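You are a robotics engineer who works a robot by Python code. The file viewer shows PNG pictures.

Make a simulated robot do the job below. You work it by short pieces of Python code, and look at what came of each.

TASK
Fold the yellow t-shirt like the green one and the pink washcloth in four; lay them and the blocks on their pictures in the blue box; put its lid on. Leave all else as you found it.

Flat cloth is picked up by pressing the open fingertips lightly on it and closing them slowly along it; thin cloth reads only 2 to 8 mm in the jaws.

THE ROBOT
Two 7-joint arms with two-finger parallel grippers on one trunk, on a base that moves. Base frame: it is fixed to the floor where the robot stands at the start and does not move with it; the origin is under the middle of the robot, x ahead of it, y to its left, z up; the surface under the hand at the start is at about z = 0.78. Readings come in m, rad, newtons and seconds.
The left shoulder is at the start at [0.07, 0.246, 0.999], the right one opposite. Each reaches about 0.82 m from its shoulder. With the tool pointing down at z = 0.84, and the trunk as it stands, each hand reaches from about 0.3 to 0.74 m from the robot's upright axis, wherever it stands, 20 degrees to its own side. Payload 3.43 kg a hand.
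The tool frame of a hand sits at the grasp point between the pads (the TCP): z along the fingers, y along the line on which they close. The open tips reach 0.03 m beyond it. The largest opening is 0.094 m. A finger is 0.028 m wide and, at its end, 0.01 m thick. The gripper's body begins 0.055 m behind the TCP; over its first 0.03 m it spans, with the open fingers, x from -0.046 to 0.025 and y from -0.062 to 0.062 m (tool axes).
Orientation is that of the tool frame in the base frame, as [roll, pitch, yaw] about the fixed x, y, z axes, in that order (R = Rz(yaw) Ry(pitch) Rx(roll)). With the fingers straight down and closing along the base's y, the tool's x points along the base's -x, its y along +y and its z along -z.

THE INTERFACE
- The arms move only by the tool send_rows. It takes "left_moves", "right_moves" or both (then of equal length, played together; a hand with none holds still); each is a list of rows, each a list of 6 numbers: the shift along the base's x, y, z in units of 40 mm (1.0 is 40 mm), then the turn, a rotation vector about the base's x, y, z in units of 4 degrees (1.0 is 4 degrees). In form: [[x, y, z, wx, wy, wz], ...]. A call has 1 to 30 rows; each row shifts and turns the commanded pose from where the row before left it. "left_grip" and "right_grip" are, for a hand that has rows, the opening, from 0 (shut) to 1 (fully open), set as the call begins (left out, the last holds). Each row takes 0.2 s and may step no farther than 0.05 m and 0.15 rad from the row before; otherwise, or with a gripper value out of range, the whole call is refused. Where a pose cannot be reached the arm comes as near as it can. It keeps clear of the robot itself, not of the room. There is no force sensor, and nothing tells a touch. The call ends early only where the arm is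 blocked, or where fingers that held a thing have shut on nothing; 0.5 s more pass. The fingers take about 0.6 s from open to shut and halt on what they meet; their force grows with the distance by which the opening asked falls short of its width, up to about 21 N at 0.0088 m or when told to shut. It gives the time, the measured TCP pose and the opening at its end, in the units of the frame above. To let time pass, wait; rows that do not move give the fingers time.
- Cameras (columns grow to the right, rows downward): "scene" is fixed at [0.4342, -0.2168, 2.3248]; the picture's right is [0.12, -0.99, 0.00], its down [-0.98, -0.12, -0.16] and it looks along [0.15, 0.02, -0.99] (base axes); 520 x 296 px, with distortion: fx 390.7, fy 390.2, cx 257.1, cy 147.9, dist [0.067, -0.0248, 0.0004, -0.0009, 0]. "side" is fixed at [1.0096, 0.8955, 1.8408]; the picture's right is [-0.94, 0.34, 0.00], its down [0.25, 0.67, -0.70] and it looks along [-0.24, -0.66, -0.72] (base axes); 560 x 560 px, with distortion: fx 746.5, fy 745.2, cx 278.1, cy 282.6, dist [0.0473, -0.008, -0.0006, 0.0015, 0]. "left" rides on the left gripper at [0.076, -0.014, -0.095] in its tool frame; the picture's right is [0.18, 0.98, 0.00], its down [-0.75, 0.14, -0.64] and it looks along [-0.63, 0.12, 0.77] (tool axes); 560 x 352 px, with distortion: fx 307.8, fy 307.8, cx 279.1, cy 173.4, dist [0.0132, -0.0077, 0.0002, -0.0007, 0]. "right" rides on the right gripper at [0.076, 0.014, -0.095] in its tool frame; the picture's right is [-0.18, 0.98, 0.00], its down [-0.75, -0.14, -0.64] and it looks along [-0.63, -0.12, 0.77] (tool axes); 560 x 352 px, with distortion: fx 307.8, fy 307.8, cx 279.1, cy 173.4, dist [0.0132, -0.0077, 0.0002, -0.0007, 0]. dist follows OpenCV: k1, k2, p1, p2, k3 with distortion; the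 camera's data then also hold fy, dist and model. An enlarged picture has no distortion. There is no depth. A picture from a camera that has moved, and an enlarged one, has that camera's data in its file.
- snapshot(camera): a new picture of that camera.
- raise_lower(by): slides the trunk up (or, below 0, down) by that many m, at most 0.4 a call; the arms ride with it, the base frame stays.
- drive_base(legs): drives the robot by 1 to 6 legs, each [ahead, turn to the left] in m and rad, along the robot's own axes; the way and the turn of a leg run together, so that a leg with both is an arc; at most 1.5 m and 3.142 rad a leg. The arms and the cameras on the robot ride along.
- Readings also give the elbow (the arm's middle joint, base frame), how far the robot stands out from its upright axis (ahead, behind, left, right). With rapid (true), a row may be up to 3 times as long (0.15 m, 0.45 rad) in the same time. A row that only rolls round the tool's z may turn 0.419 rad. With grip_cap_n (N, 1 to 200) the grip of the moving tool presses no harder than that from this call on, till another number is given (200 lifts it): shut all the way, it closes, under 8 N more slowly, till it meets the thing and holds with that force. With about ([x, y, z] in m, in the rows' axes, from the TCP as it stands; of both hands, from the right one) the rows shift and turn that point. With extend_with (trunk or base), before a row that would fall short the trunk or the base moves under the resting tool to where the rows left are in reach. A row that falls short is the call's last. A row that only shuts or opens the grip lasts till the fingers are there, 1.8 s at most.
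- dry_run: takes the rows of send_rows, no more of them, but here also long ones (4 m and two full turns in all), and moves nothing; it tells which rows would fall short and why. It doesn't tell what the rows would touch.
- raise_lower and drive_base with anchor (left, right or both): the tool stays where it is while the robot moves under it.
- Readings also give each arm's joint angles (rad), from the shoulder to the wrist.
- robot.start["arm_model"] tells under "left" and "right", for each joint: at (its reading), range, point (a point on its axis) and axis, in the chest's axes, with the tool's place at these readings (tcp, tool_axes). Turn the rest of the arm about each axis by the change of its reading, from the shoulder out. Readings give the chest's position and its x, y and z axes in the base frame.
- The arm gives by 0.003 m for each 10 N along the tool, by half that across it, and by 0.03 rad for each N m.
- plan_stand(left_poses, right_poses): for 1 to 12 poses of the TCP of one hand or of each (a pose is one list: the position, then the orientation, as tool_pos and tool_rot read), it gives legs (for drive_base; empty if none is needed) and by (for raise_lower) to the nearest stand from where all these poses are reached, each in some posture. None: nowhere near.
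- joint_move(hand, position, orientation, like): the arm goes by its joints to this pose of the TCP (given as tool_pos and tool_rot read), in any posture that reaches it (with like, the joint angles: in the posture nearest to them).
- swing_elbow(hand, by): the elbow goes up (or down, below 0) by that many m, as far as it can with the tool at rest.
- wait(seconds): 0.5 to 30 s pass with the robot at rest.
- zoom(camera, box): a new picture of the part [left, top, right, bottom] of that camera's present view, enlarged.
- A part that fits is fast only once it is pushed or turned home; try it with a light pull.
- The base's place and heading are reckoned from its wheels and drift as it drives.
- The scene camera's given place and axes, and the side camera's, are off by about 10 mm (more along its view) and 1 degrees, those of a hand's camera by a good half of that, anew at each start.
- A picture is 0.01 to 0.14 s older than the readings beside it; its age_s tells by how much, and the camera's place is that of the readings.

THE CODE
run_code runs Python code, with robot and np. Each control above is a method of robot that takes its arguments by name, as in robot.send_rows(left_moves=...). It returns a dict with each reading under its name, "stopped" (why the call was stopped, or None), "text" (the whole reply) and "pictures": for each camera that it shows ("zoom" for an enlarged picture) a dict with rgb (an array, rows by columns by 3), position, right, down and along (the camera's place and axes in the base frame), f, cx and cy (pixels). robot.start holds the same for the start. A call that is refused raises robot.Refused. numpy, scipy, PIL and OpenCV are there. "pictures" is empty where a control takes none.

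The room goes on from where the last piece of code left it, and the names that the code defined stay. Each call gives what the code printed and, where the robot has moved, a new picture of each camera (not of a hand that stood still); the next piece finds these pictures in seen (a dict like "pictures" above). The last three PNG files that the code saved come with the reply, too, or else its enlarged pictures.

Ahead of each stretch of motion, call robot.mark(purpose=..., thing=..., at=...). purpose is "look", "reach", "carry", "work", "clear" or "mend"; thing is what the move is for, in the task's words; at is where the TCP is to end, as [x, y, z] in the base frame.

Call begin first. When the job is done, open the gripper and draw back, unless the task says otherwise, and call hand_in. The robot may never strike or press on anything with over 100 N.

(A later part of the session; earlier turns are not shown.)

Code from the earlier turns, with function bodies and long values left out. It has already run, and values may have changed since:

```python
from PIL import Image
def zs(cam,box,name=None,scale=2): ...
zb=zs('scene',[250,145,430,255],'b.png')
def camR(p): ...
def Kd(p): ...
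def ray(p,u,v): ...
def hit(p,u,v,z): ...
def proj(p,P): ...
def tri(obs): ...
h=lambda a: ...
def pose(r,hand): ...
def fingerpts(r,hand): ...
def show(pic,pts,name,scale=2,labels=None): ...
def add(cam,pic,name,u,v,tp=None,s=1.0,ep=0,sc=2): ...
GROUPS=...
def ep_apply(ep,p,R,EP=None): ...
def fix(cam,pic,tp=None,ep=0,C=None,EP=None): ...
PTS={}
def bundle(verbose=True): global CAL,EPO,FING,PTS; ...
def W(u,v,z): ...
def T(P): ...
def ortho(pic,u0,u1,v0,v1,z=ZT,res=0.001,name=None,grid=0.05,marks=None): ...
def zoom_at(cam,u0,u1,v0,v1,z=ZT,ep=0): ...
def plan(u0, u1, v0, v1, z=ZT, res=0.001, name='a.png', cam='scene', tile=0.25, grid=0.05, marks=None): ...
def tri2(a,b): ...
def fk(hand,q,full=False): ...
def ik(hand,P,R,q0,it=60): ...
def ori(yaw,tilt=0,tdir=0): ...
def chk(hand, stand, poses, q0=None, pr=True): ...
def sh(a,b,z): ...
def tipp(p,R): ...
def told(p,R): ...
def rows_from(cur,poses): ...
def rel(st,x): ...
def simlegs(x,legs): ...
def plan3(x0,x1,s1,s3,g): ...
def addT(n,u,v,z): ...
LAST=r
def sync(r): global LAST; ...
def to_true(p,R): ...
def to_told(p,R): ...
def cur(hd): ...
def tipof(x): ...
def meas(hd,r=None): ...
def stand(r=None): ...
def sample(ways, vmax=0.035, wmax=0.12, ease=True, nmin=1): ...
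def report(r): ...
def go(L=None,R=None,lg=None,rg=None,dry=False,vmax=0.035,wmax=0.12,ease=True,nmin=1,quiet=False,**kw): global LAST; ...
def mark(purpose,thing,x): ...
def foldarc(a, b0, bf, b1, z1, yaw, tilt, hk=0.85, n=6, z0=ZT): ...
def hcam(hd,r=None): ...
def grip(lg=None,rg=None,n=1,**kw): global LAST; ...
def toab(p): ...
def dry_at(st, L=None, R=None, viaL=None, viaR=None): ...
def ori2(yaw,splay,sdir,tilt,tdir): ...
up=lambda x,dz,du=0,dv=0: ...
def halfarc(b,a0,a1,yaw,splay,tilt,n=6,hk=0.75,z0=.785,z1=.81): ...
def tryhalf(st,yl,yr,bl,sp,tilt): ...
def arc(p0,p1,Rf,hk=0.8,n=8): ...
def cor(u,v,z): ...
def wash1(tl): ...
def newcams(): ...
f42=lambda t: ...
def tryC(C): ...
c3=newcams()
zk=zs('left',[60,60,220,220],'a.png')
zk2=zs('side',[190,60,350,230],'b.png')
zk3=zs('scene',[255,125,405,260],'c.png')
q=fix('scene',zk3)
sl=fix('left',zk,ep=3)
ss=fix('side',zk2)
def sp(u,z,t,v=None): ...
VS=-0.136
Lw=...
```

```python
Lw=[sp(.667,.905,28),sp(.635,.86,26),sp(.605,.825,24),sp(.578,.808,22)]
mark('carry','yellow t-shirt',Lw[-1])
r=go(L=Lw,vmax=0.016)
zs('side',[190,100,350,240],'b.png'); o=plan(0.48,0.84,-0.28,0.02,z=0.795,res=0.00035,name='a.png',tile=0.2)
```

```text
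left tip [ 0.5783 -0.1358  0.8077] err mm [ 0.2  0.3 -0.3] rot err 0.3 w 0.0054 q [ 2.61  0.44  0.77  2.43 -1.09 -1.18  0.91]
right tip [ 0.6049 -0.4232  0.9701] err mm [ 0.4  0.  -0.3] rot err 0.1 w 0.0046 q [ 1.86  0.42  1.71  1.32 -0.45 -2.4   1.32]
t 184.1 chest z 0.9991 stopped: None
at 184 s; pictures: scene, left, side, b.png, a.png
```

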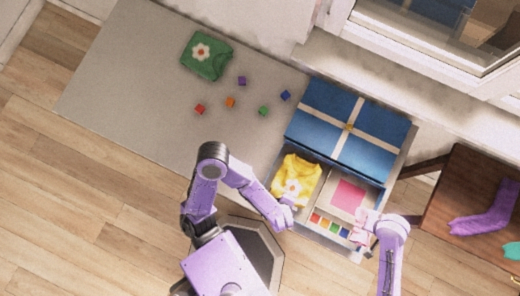

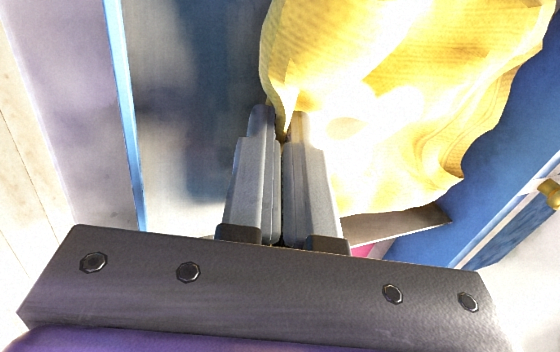

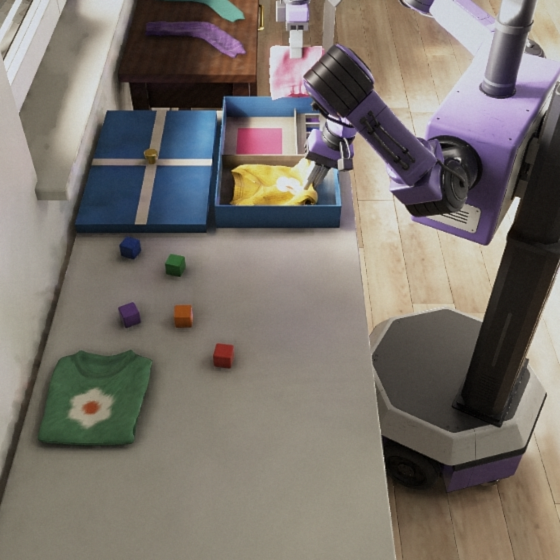

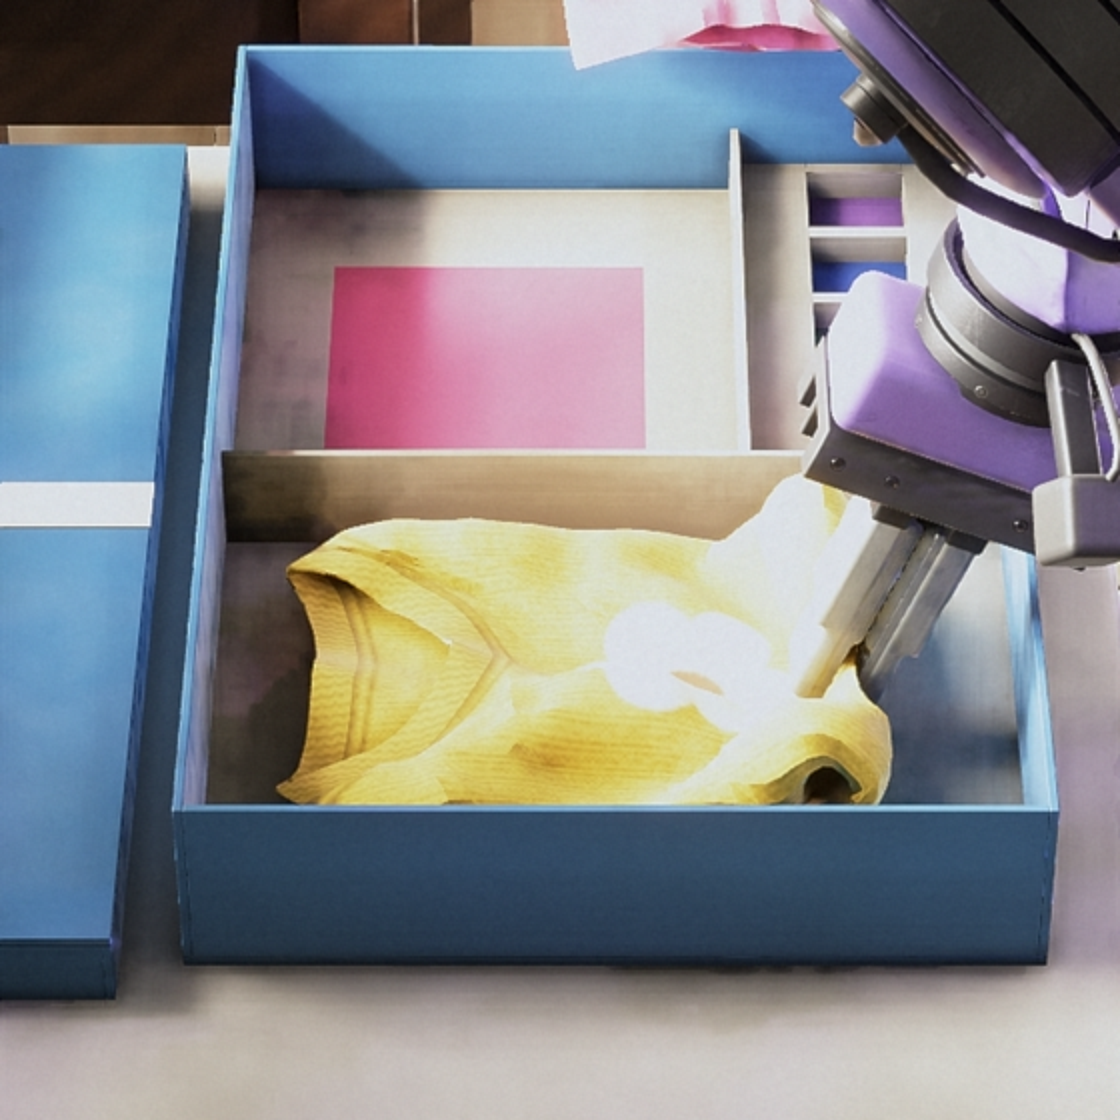

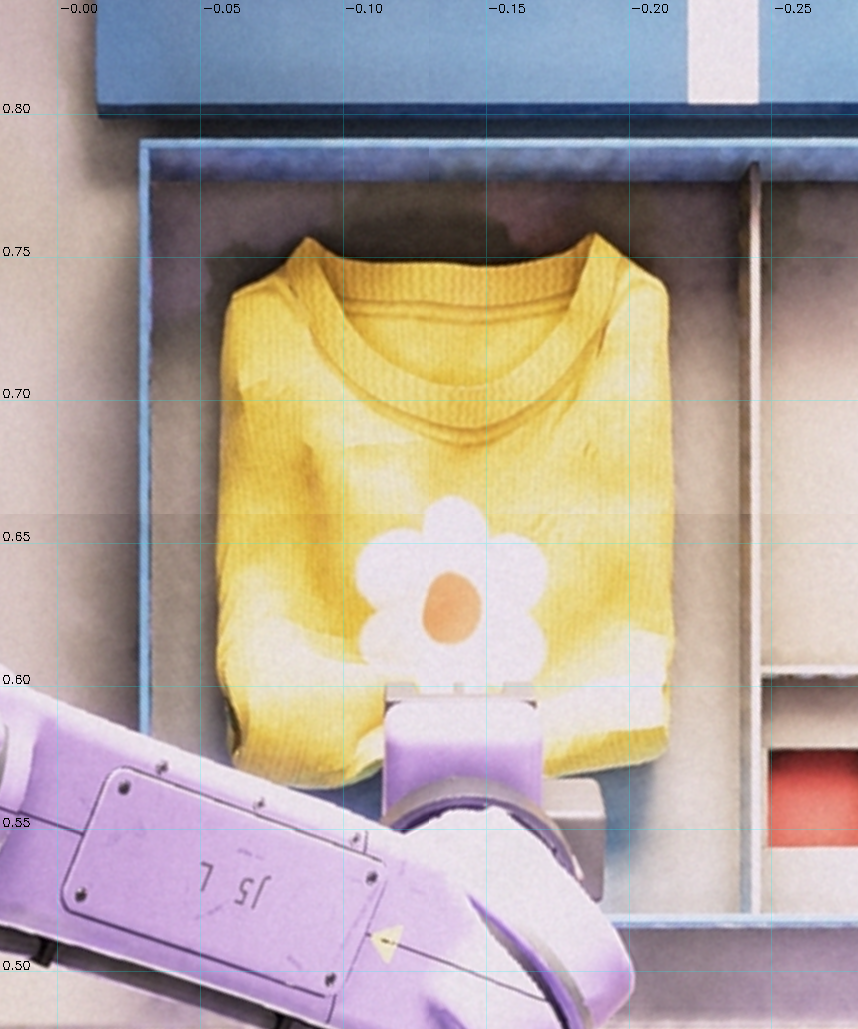

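```python
r=go(L=[sp(.574,.803,22)],quiet=True)
Lw=[sp(.569,.812,14),sp(.565,.84,5),sp(.59,.885,0,-.11),sp(.64,.895,0,-.02)]
mark('clear','yellow t-shirt',Lw[-1])
r=go(L=Lw,lg=0.03,vmax=0.018,grip_cap_n=200)
zS=zs('side',[190,100,350,240],'b.png'); o=plan(0.48,0.84,-0.28,0.02,z=0.795,res=0.00035,name='a.png',tile=0.2)
```

```text
left tip [ 0.6403 -0.0204  0.8942] err mm [ 0.3 -0.3 -0.8] rot err 0.2 w 0.0305 q [ 2.67  1.24  0.78  2.25 -0.52 -1.95  0.46]
right tip [ 0.6049 -0.4229  0.9703] err mm [ 0.4  0.3 -0.1] rot err 0.1 w 0.0046 q [ 1.86  0.42  1.71  1.32 -0.45 -2.4   1.32]
t 188.3 chest z 0.999 stopped: None
at 188 s; pictures: scene, left, side, b.png, a.png
```

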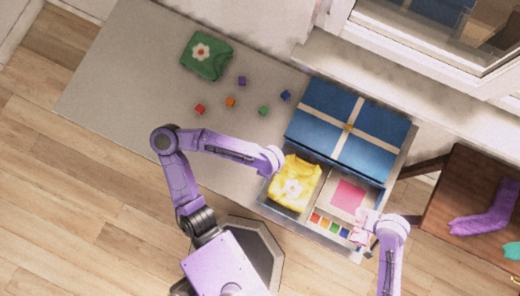

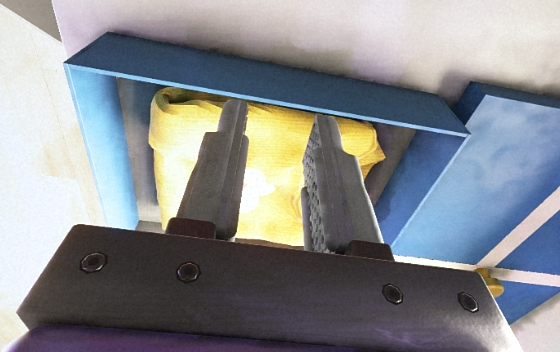

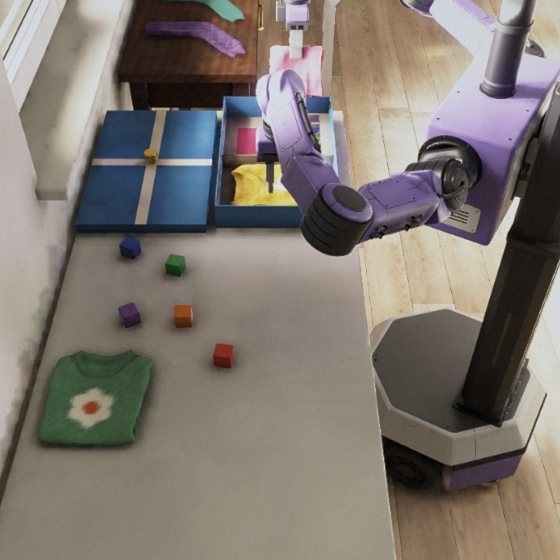

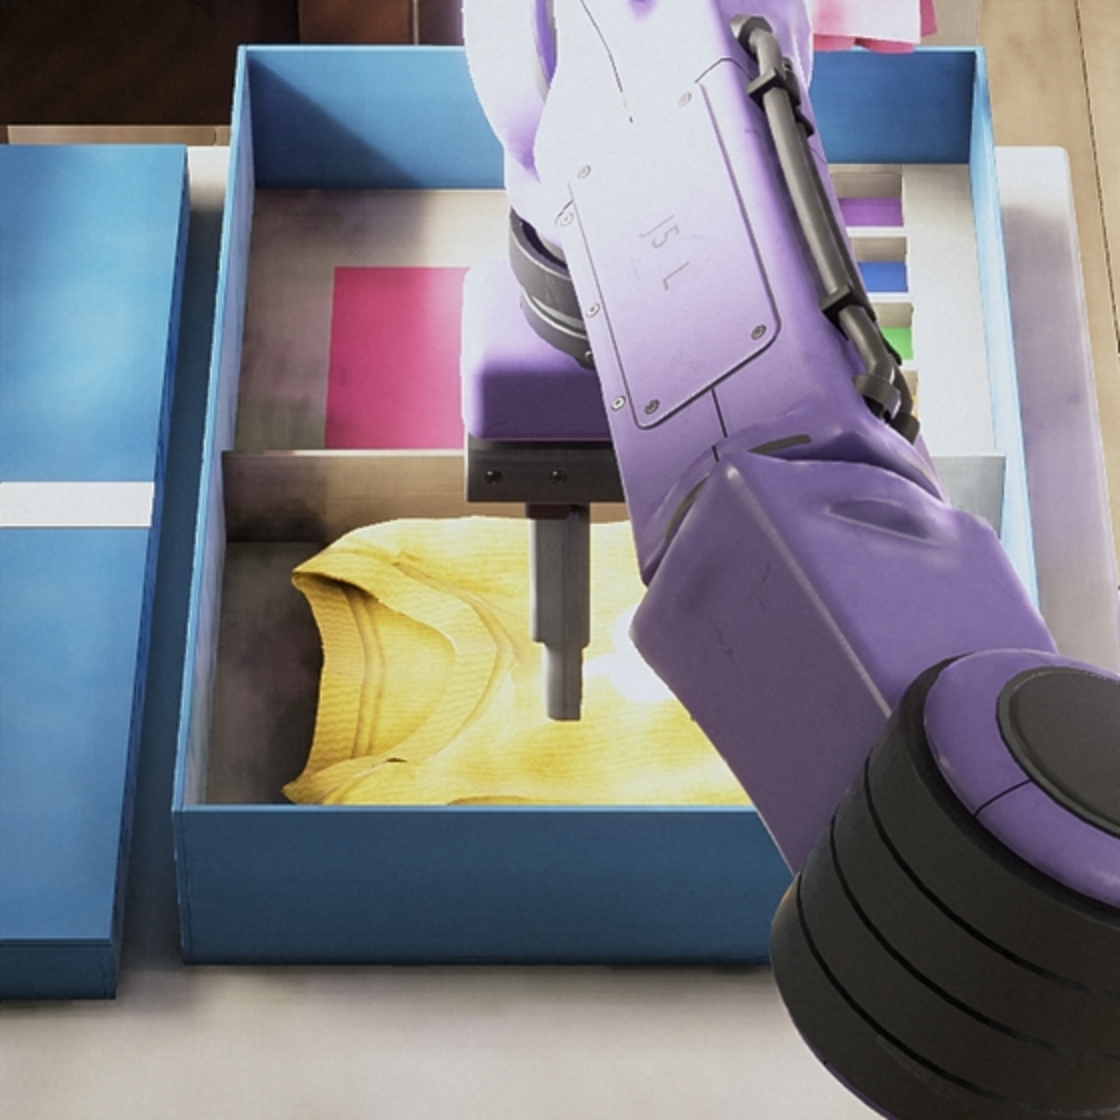

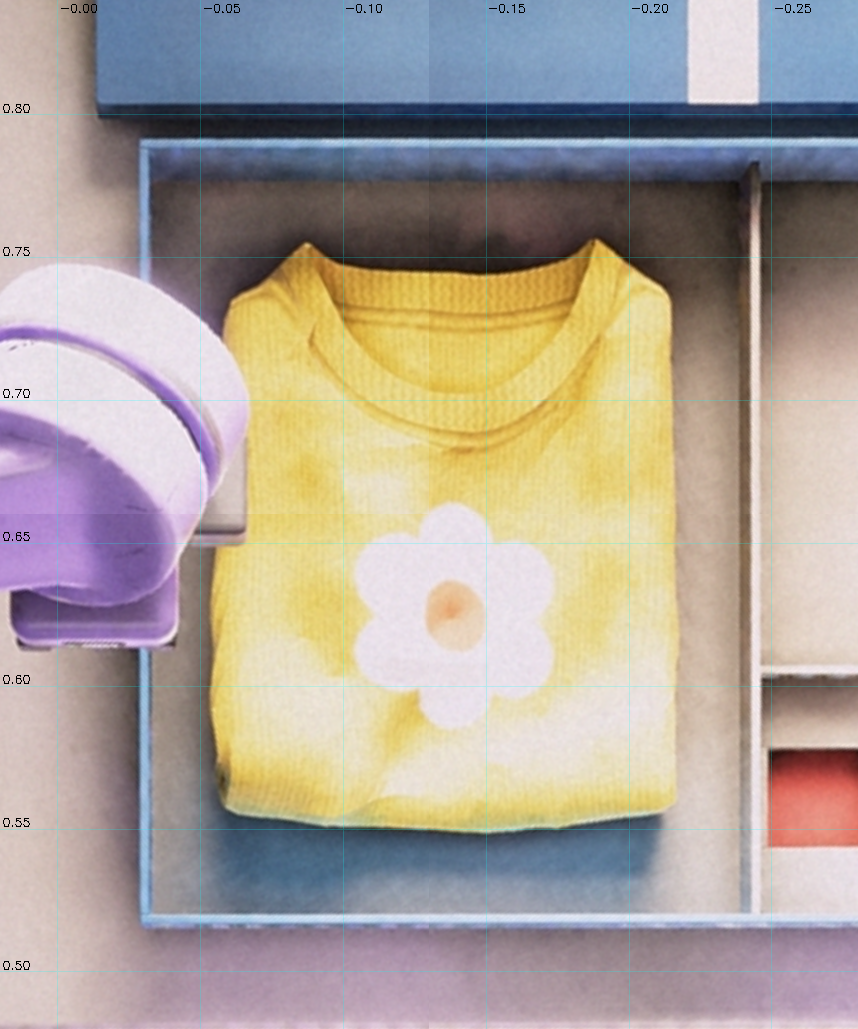

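```python
s=robot.snapshot(camera='side')['pictures']['side']
Image.fromarray(s['rgb']).resize((1120,1120),Image.BICUBIC).save('a.png')
plan(0.40,1.10,-0.60,0.45,z=0.80,res=0.001,name='b.png')
c=newcams()
Image.fromarray(np.vstack([c['left']['rgb'],c['right']['rgb']])).resize((1120,1408),Image.BICUBIC).save('c.png')
report(LAST)
```

```text
left tip [ 0.6403 -0.0204  0.8942] err mm [ 0.3 -0.3 -0.8] rot err 0.2 w 0.0305 q [ 2.67  1.24  0.78  2.25 -0.52 -1.95  0.46]
right tip [ 0.6049 -0.4229  0.9703] err mm [ 0.4  0.3 -0.1] rot err 0.1 w 0.0046 q [ 1.86  0.42  1.71  1.32 -0.45 -2.4   1.32]
t 188.3 chest z 0.999 stopped: None
at 188 s; pictures: a.png, b.png, c.png
```

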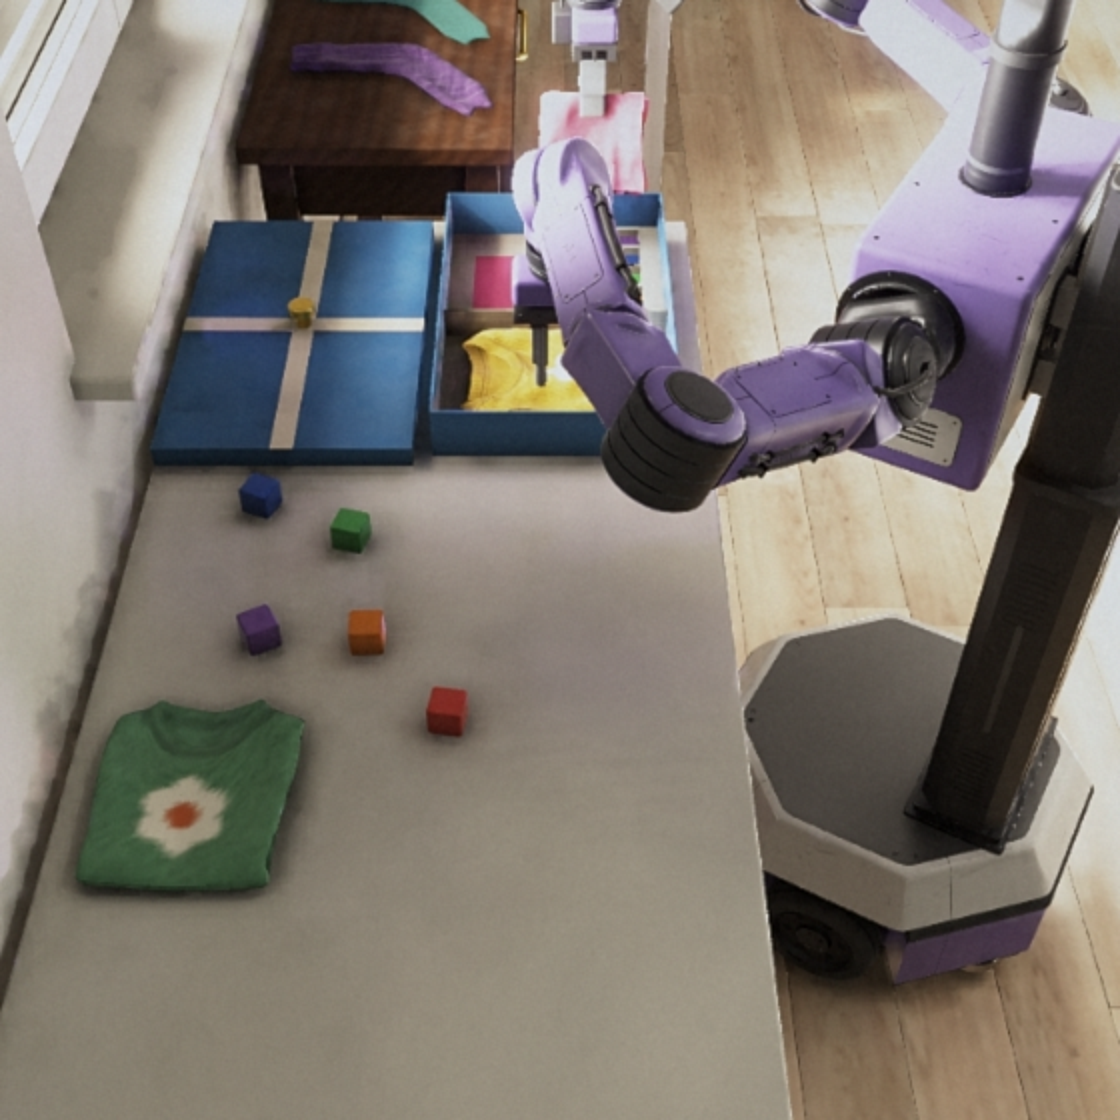

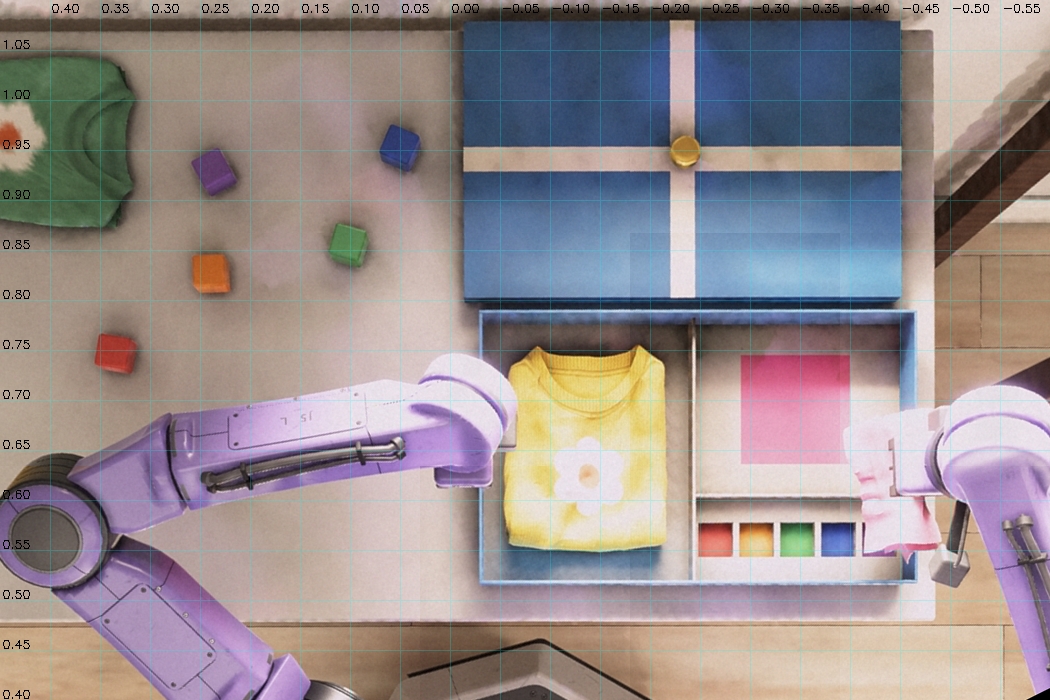

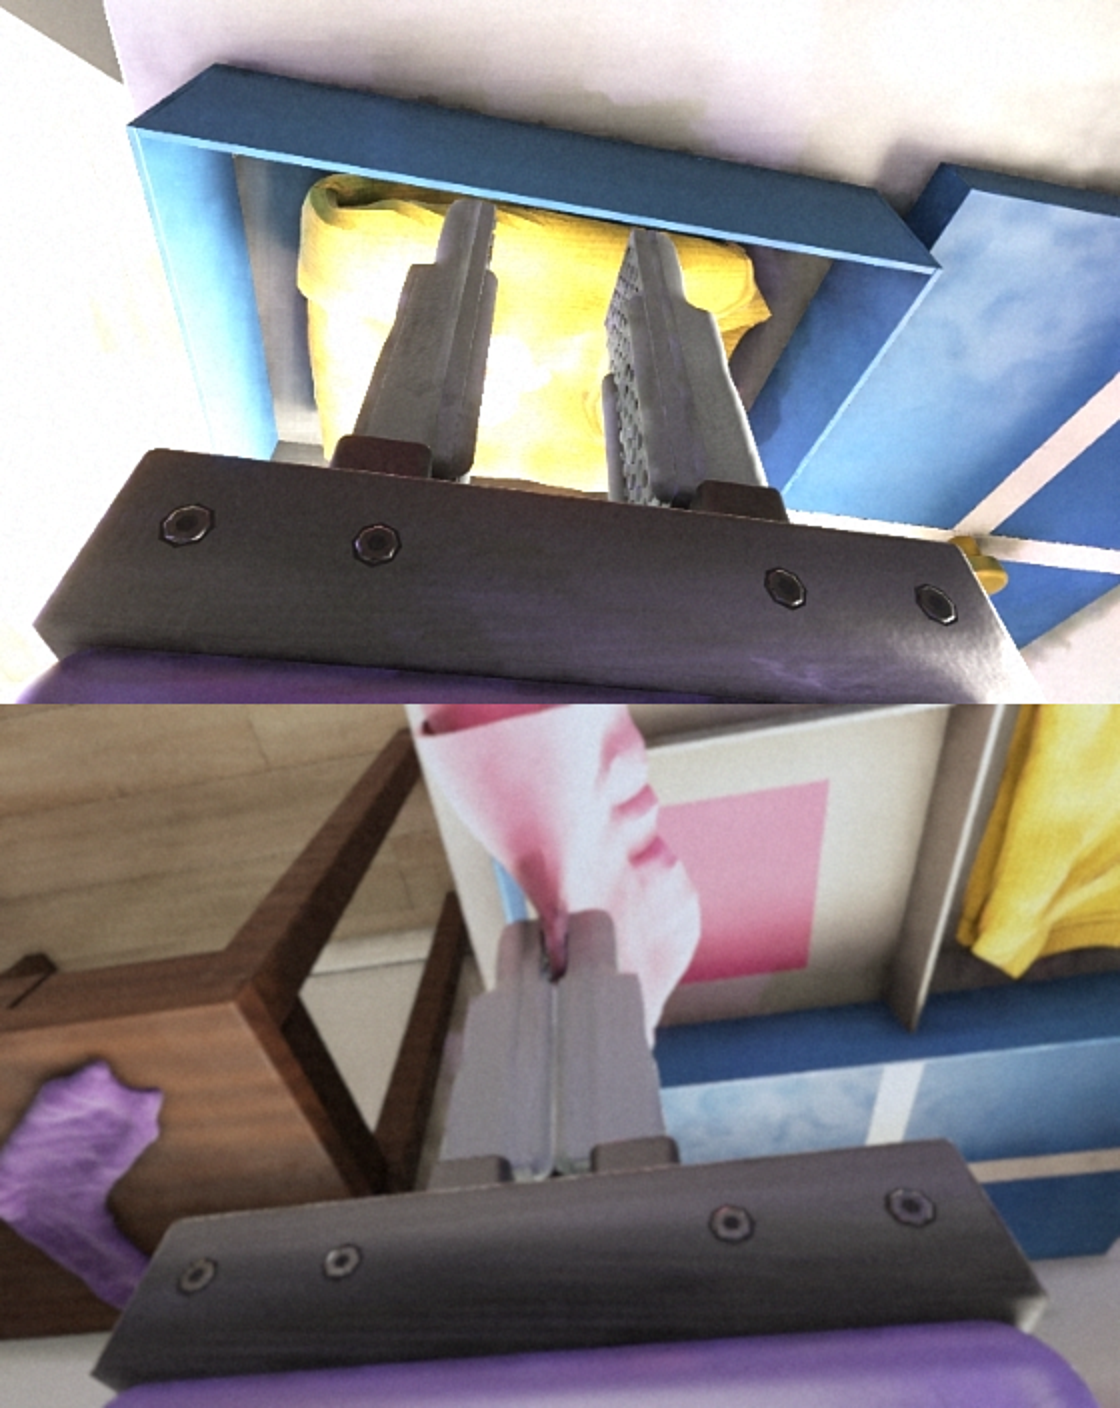

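```python
z1=zs('side',[255,25,345,115],'a.png')
p1=fix('side',z1)
print(z1['rgb'].shape)
pts=[W(u,-0.423,zz) for u in (0.545,0.605,0.665) for zz in (1.0,0.97,0.90,0.87)]
show(p1,pts,'a.png',labels=['%.3f,%.2f'%(u,zz) for u in (0.545,0.605,0.665) for zz in (1.0,0.97,0.90,0.87)])
z2=zoom_at('scene',0.50,0.72,-0.52,-0.33,0.93)
show(z2,pts,'b.png',labels=['%.3f,%.2f'%(u,zz) for u in (0.545,0.605,0.665) for zz in (1.0,0.97,0.90,0.87)])
```

```text
(560, 560, 3)
at 188 s; pictures: a.png, b.png
```

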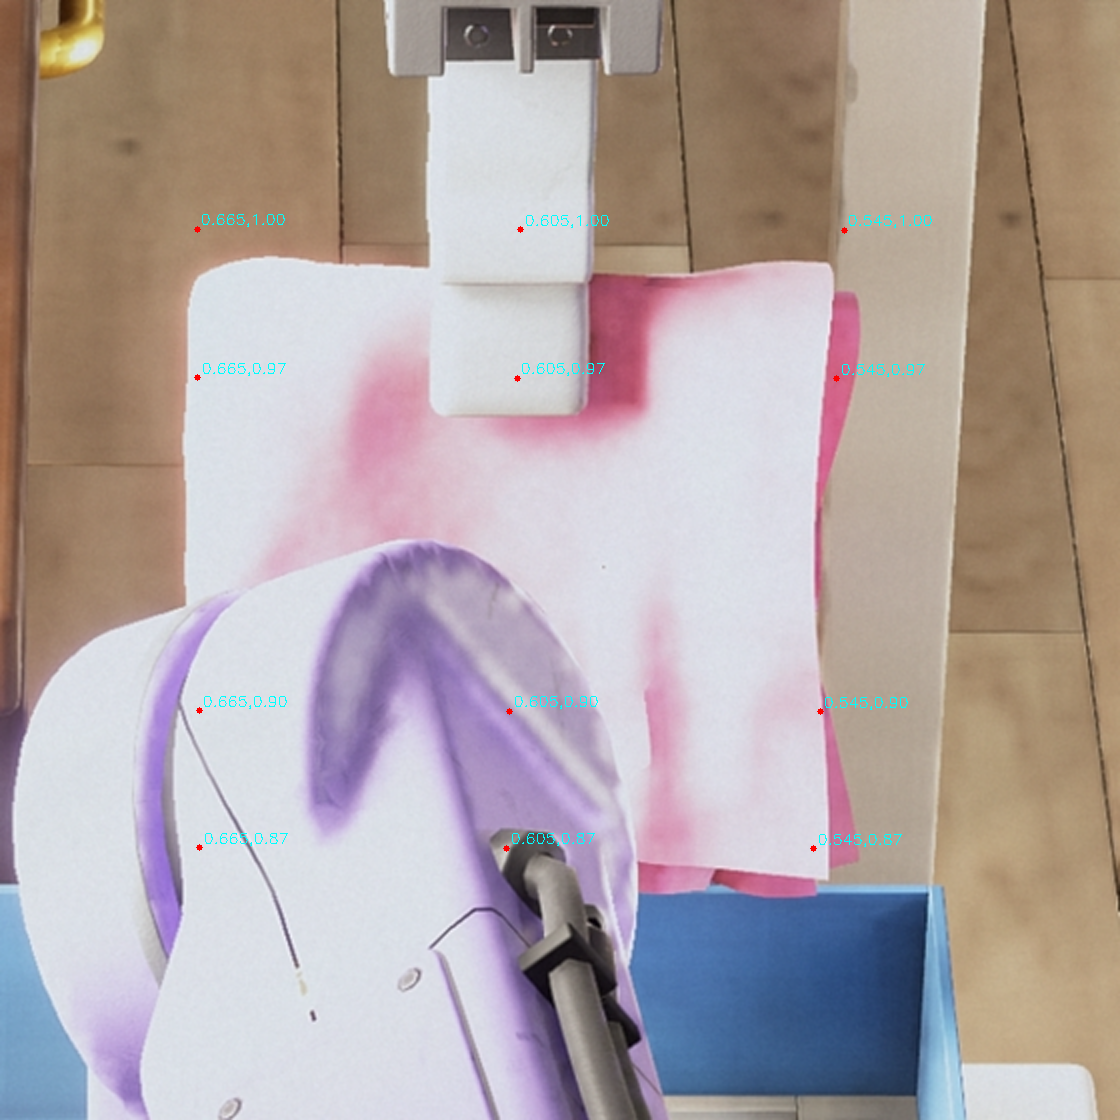

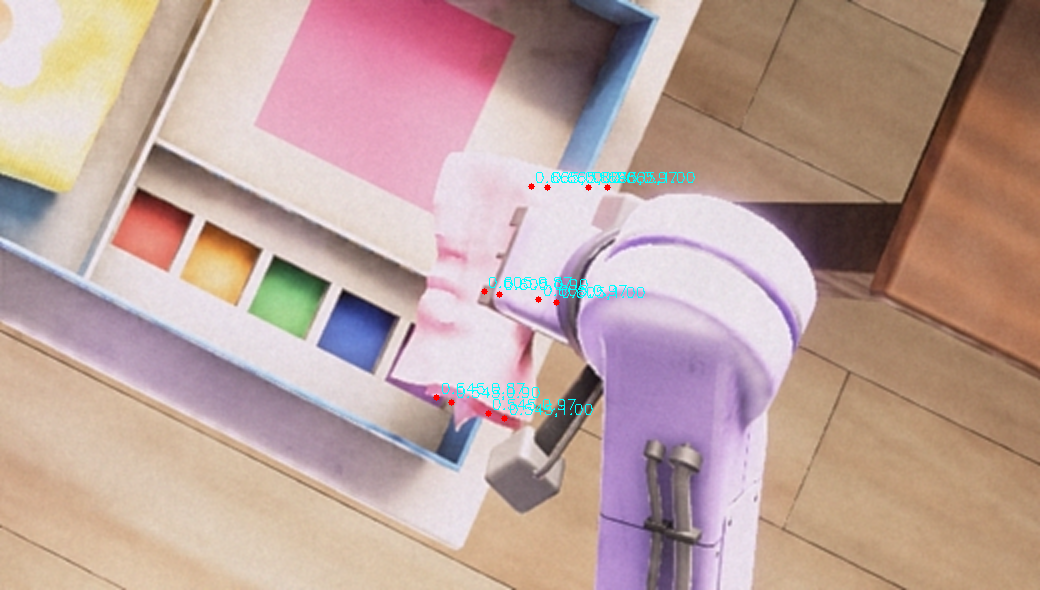

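```python
uc=0.693
way=[tipp((uc-0.02,-0.335,0.965),ori(0)),tipp((uc,-0.305,0.93),ori(0)),tipp((uc,-0.308,0.885),ori(0,3,90)),tipp((uc,-0.328,0.848),ori(0,12,90)),tipp((uc,-0.357,0.818),ori(0,22,90)),tipp((uc,-0.384,0.799),ori(0,25,90))]
go(R=way,dry=True,vmax=0.016)
mark('carry','pink washcloth',way[-1])
r=go(R=way,vmax=0.016)
plan(0.50,0.82,-0.50,-0.18,z=0.79,res=0.0004,name='a.png')
p=hcam('right'); Image.fromarray(p['rgb']).resize((1120,704),Image.BICUBIC).save('b.png')
```

```text
23 rows: every row is in reach
left tip [ 0.6407 -0.02    0.8945] err mm [ 0.7  0.1 -0.5] rot err 0.1 w 0.0305 q [ 2.68  1.23  0.78  2.25 -0.52 -1.95  0.46]
right tip [ 0.6936 -0.3841  0.799 ] err mm [ 0.6 -0.   0. ] rot err 0.3 w 0.0046 q [ 1.44  0.19  1.86  0.85 -0.76 -1.99  0.81]
t 193.4 chest z 0.9983 stopped: None
at 193 s; pictures: scene, right, side, a.png, b.png
```

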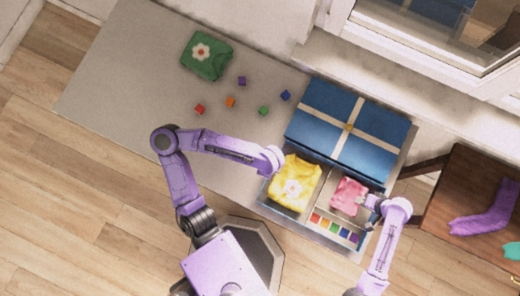

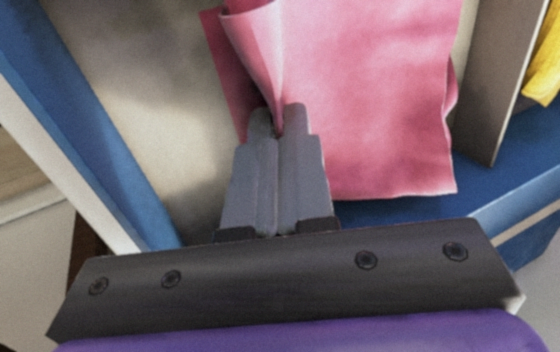

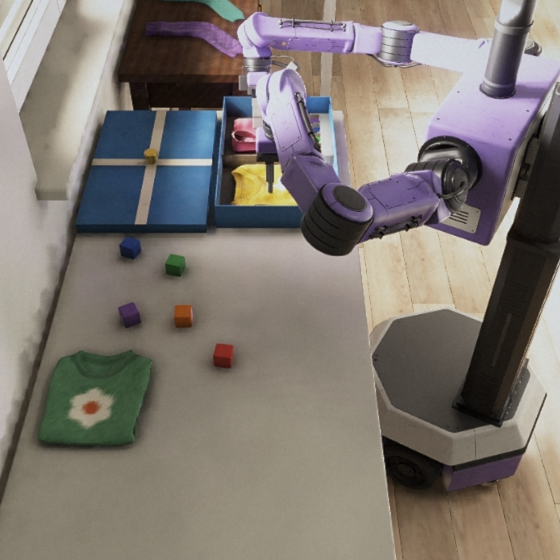

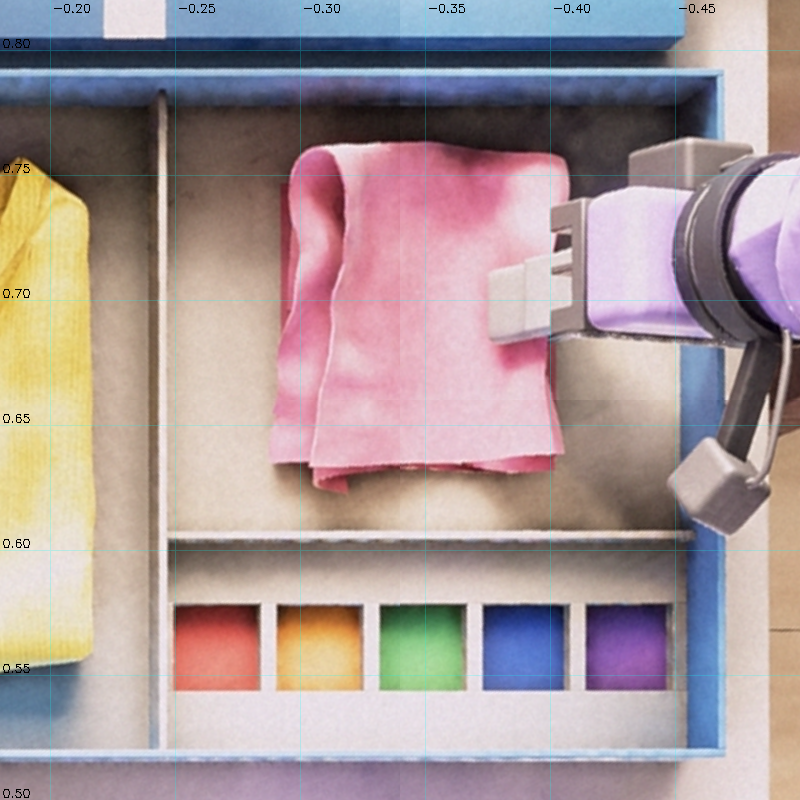

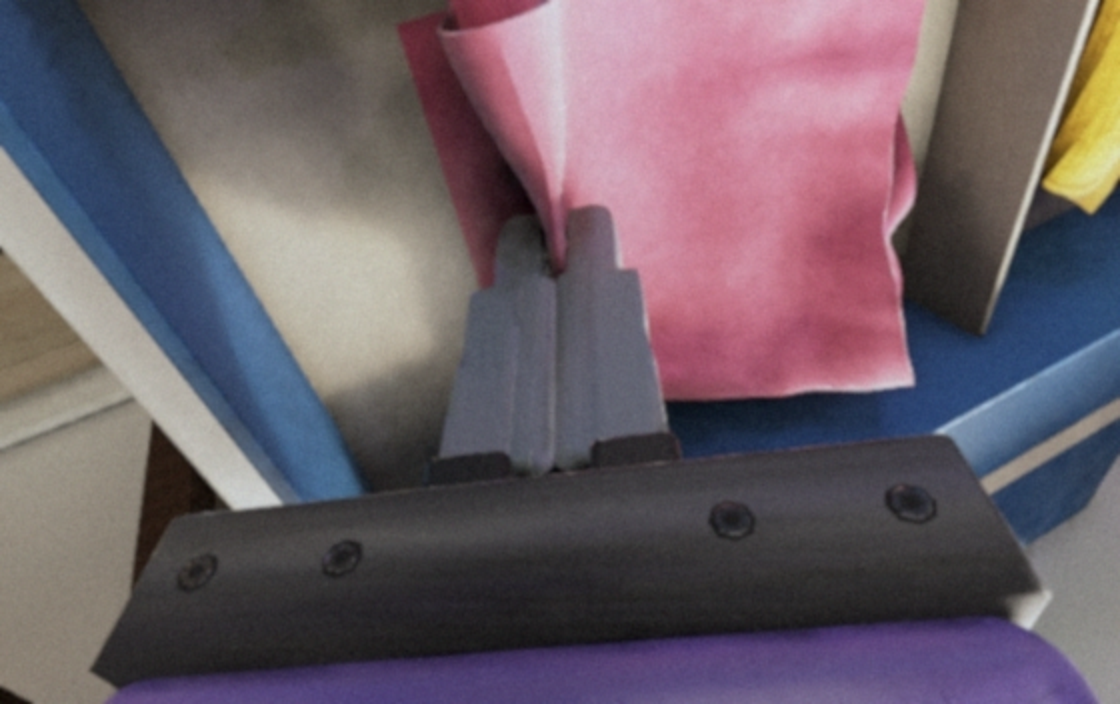

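```python
z1=zs('side',[215,95,295,175],'a.png')
z2=zoom_at('scene',0.61,0.78,-0.44,-0.26,0.80); Image.fromarray(z2['rgb']).resize((1040,592),Image.BICUBIC).save('b.png')
z3=zs('left',[0,0,560,352],'c.png')
```

```text
at 193 s; pictures: a.png, b.png, c.png
```

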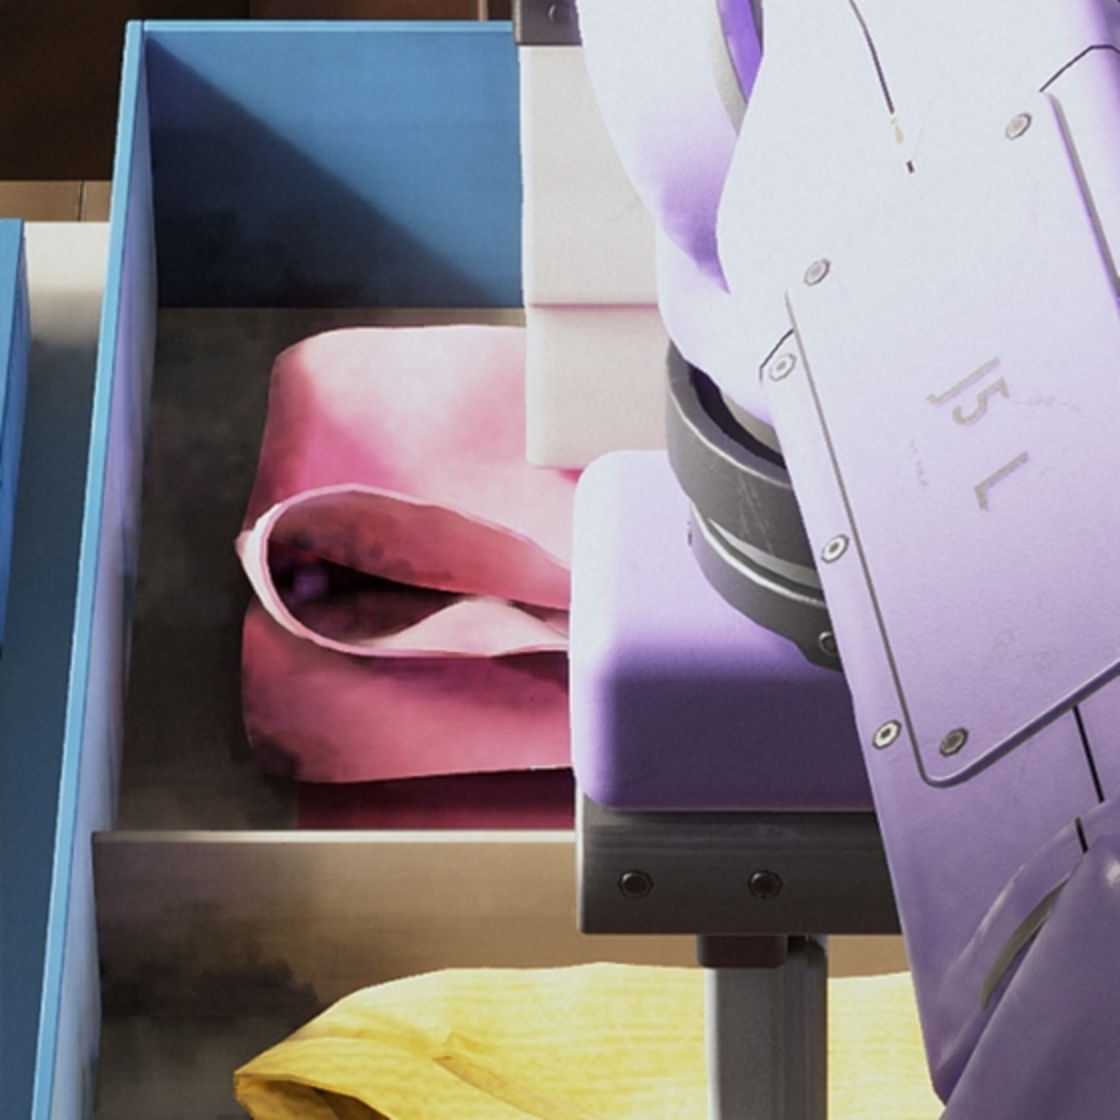

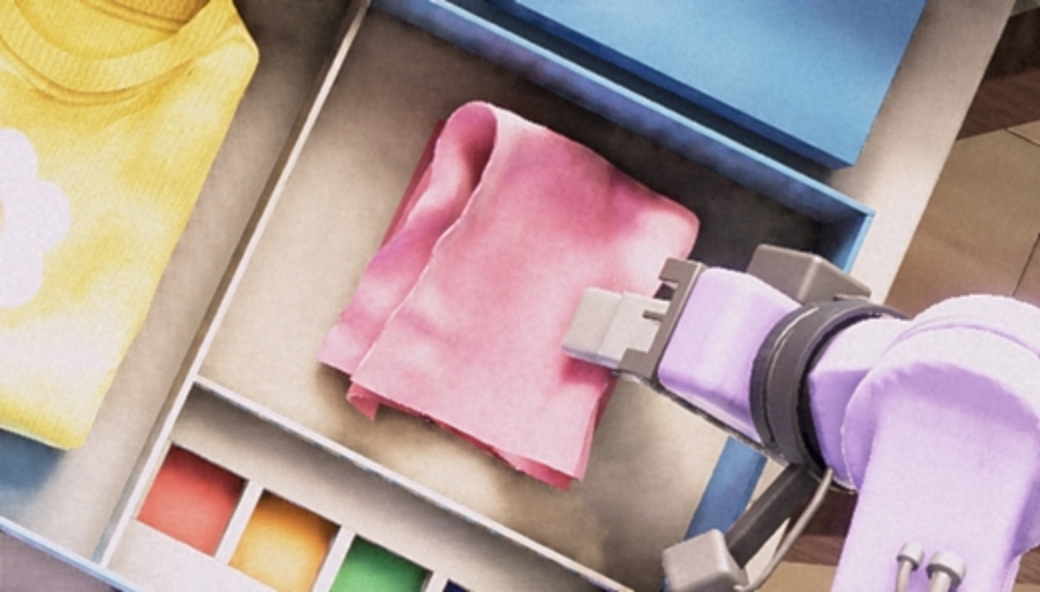

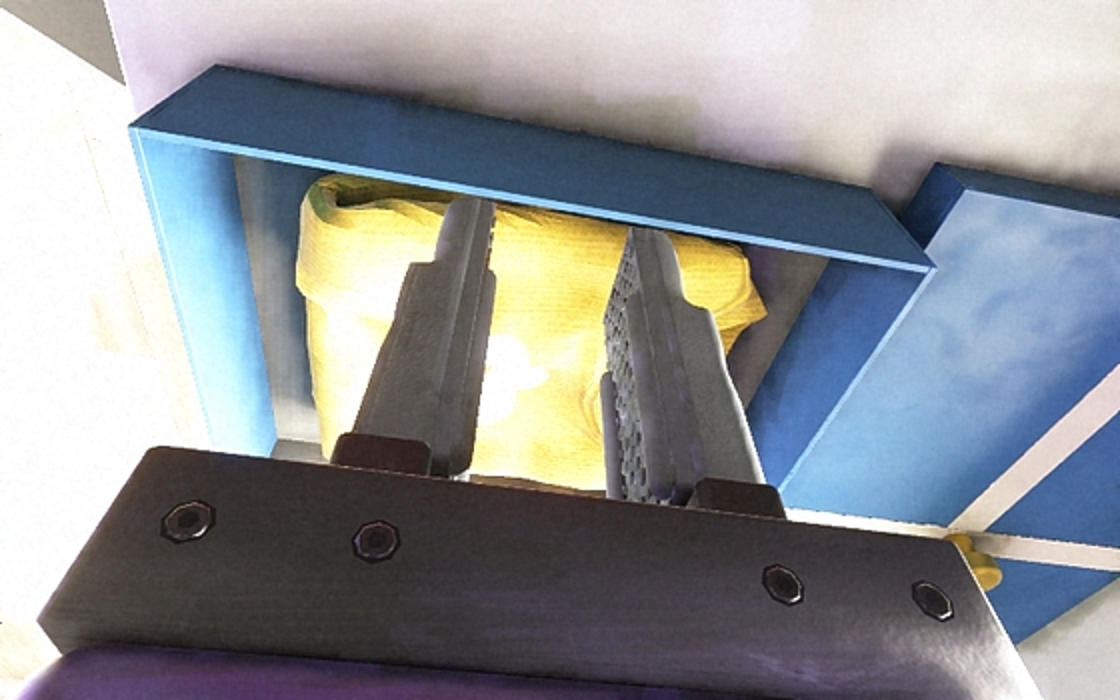

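```python
c=cur('right'); zt=c[1][:,2]
p1=(c[0]-zt*0.035+np.array([0,-0.004,0]),c[1])
p2=tipp((0.693,-0.405,0.875),ori(0,12,90))
mark('clear','pink washcloth',p2)
grip(rg=0.028,grip_cap_n=200)
r=go(R=[p1,p2],vmax=0.016)
z1=zs('side',[215,95,295,175],'a.png')
z2=zoom_at('scene',0.61,0.78,-0.44,-0.26,0.80); Image.fromarray(z2['rgb']).resize((1040,592),Image.BICUBIC).save('b.png')
p=hcam('right'); Image.fromarray(p['rgb']).resize((1120,704),Image.BICUBIC).save('c.png')
```

```text
left tip [ 0.6407 -0.02    0.8945] err mm [ 0.6  0.  -0.5] rot err 0.1 w 0.0305 q [ 2.68  1.23  0.78  2.25 -0.52 -1.95  0.46]
right tip [ 0.6937 -0.3841  0.7988] err mm [ 0.7  0.  -0.2] rot err 0.3 w 0.0286 q [ 1.44  0.19  1.86  0.85 -0.76 -1.99  0.8 ]
t 194.0 chest z 0.9983 stopped: None
left tip [ 0.6406 -0.0202  0.8945] err mm [ 0.6 -0.1 -0.5] rot err 0.1 w 0.0305 q [ 2.67  1.23  0.78  2.25 -0.52 -1.95  0.46]
right tip [ 0.6929 -0.4051  0.8746] err mm [-0.  -0.2 -0.4] rot err 0.3 w 0.0286 q [ 1.62  0.15  1.81  0.84 -0.72 -2.18  0.98]
t 196.0 chest z 0.9997 stopped: None
at 196 s; pictures: scene, right, side, a.png, b.png, c.png
```

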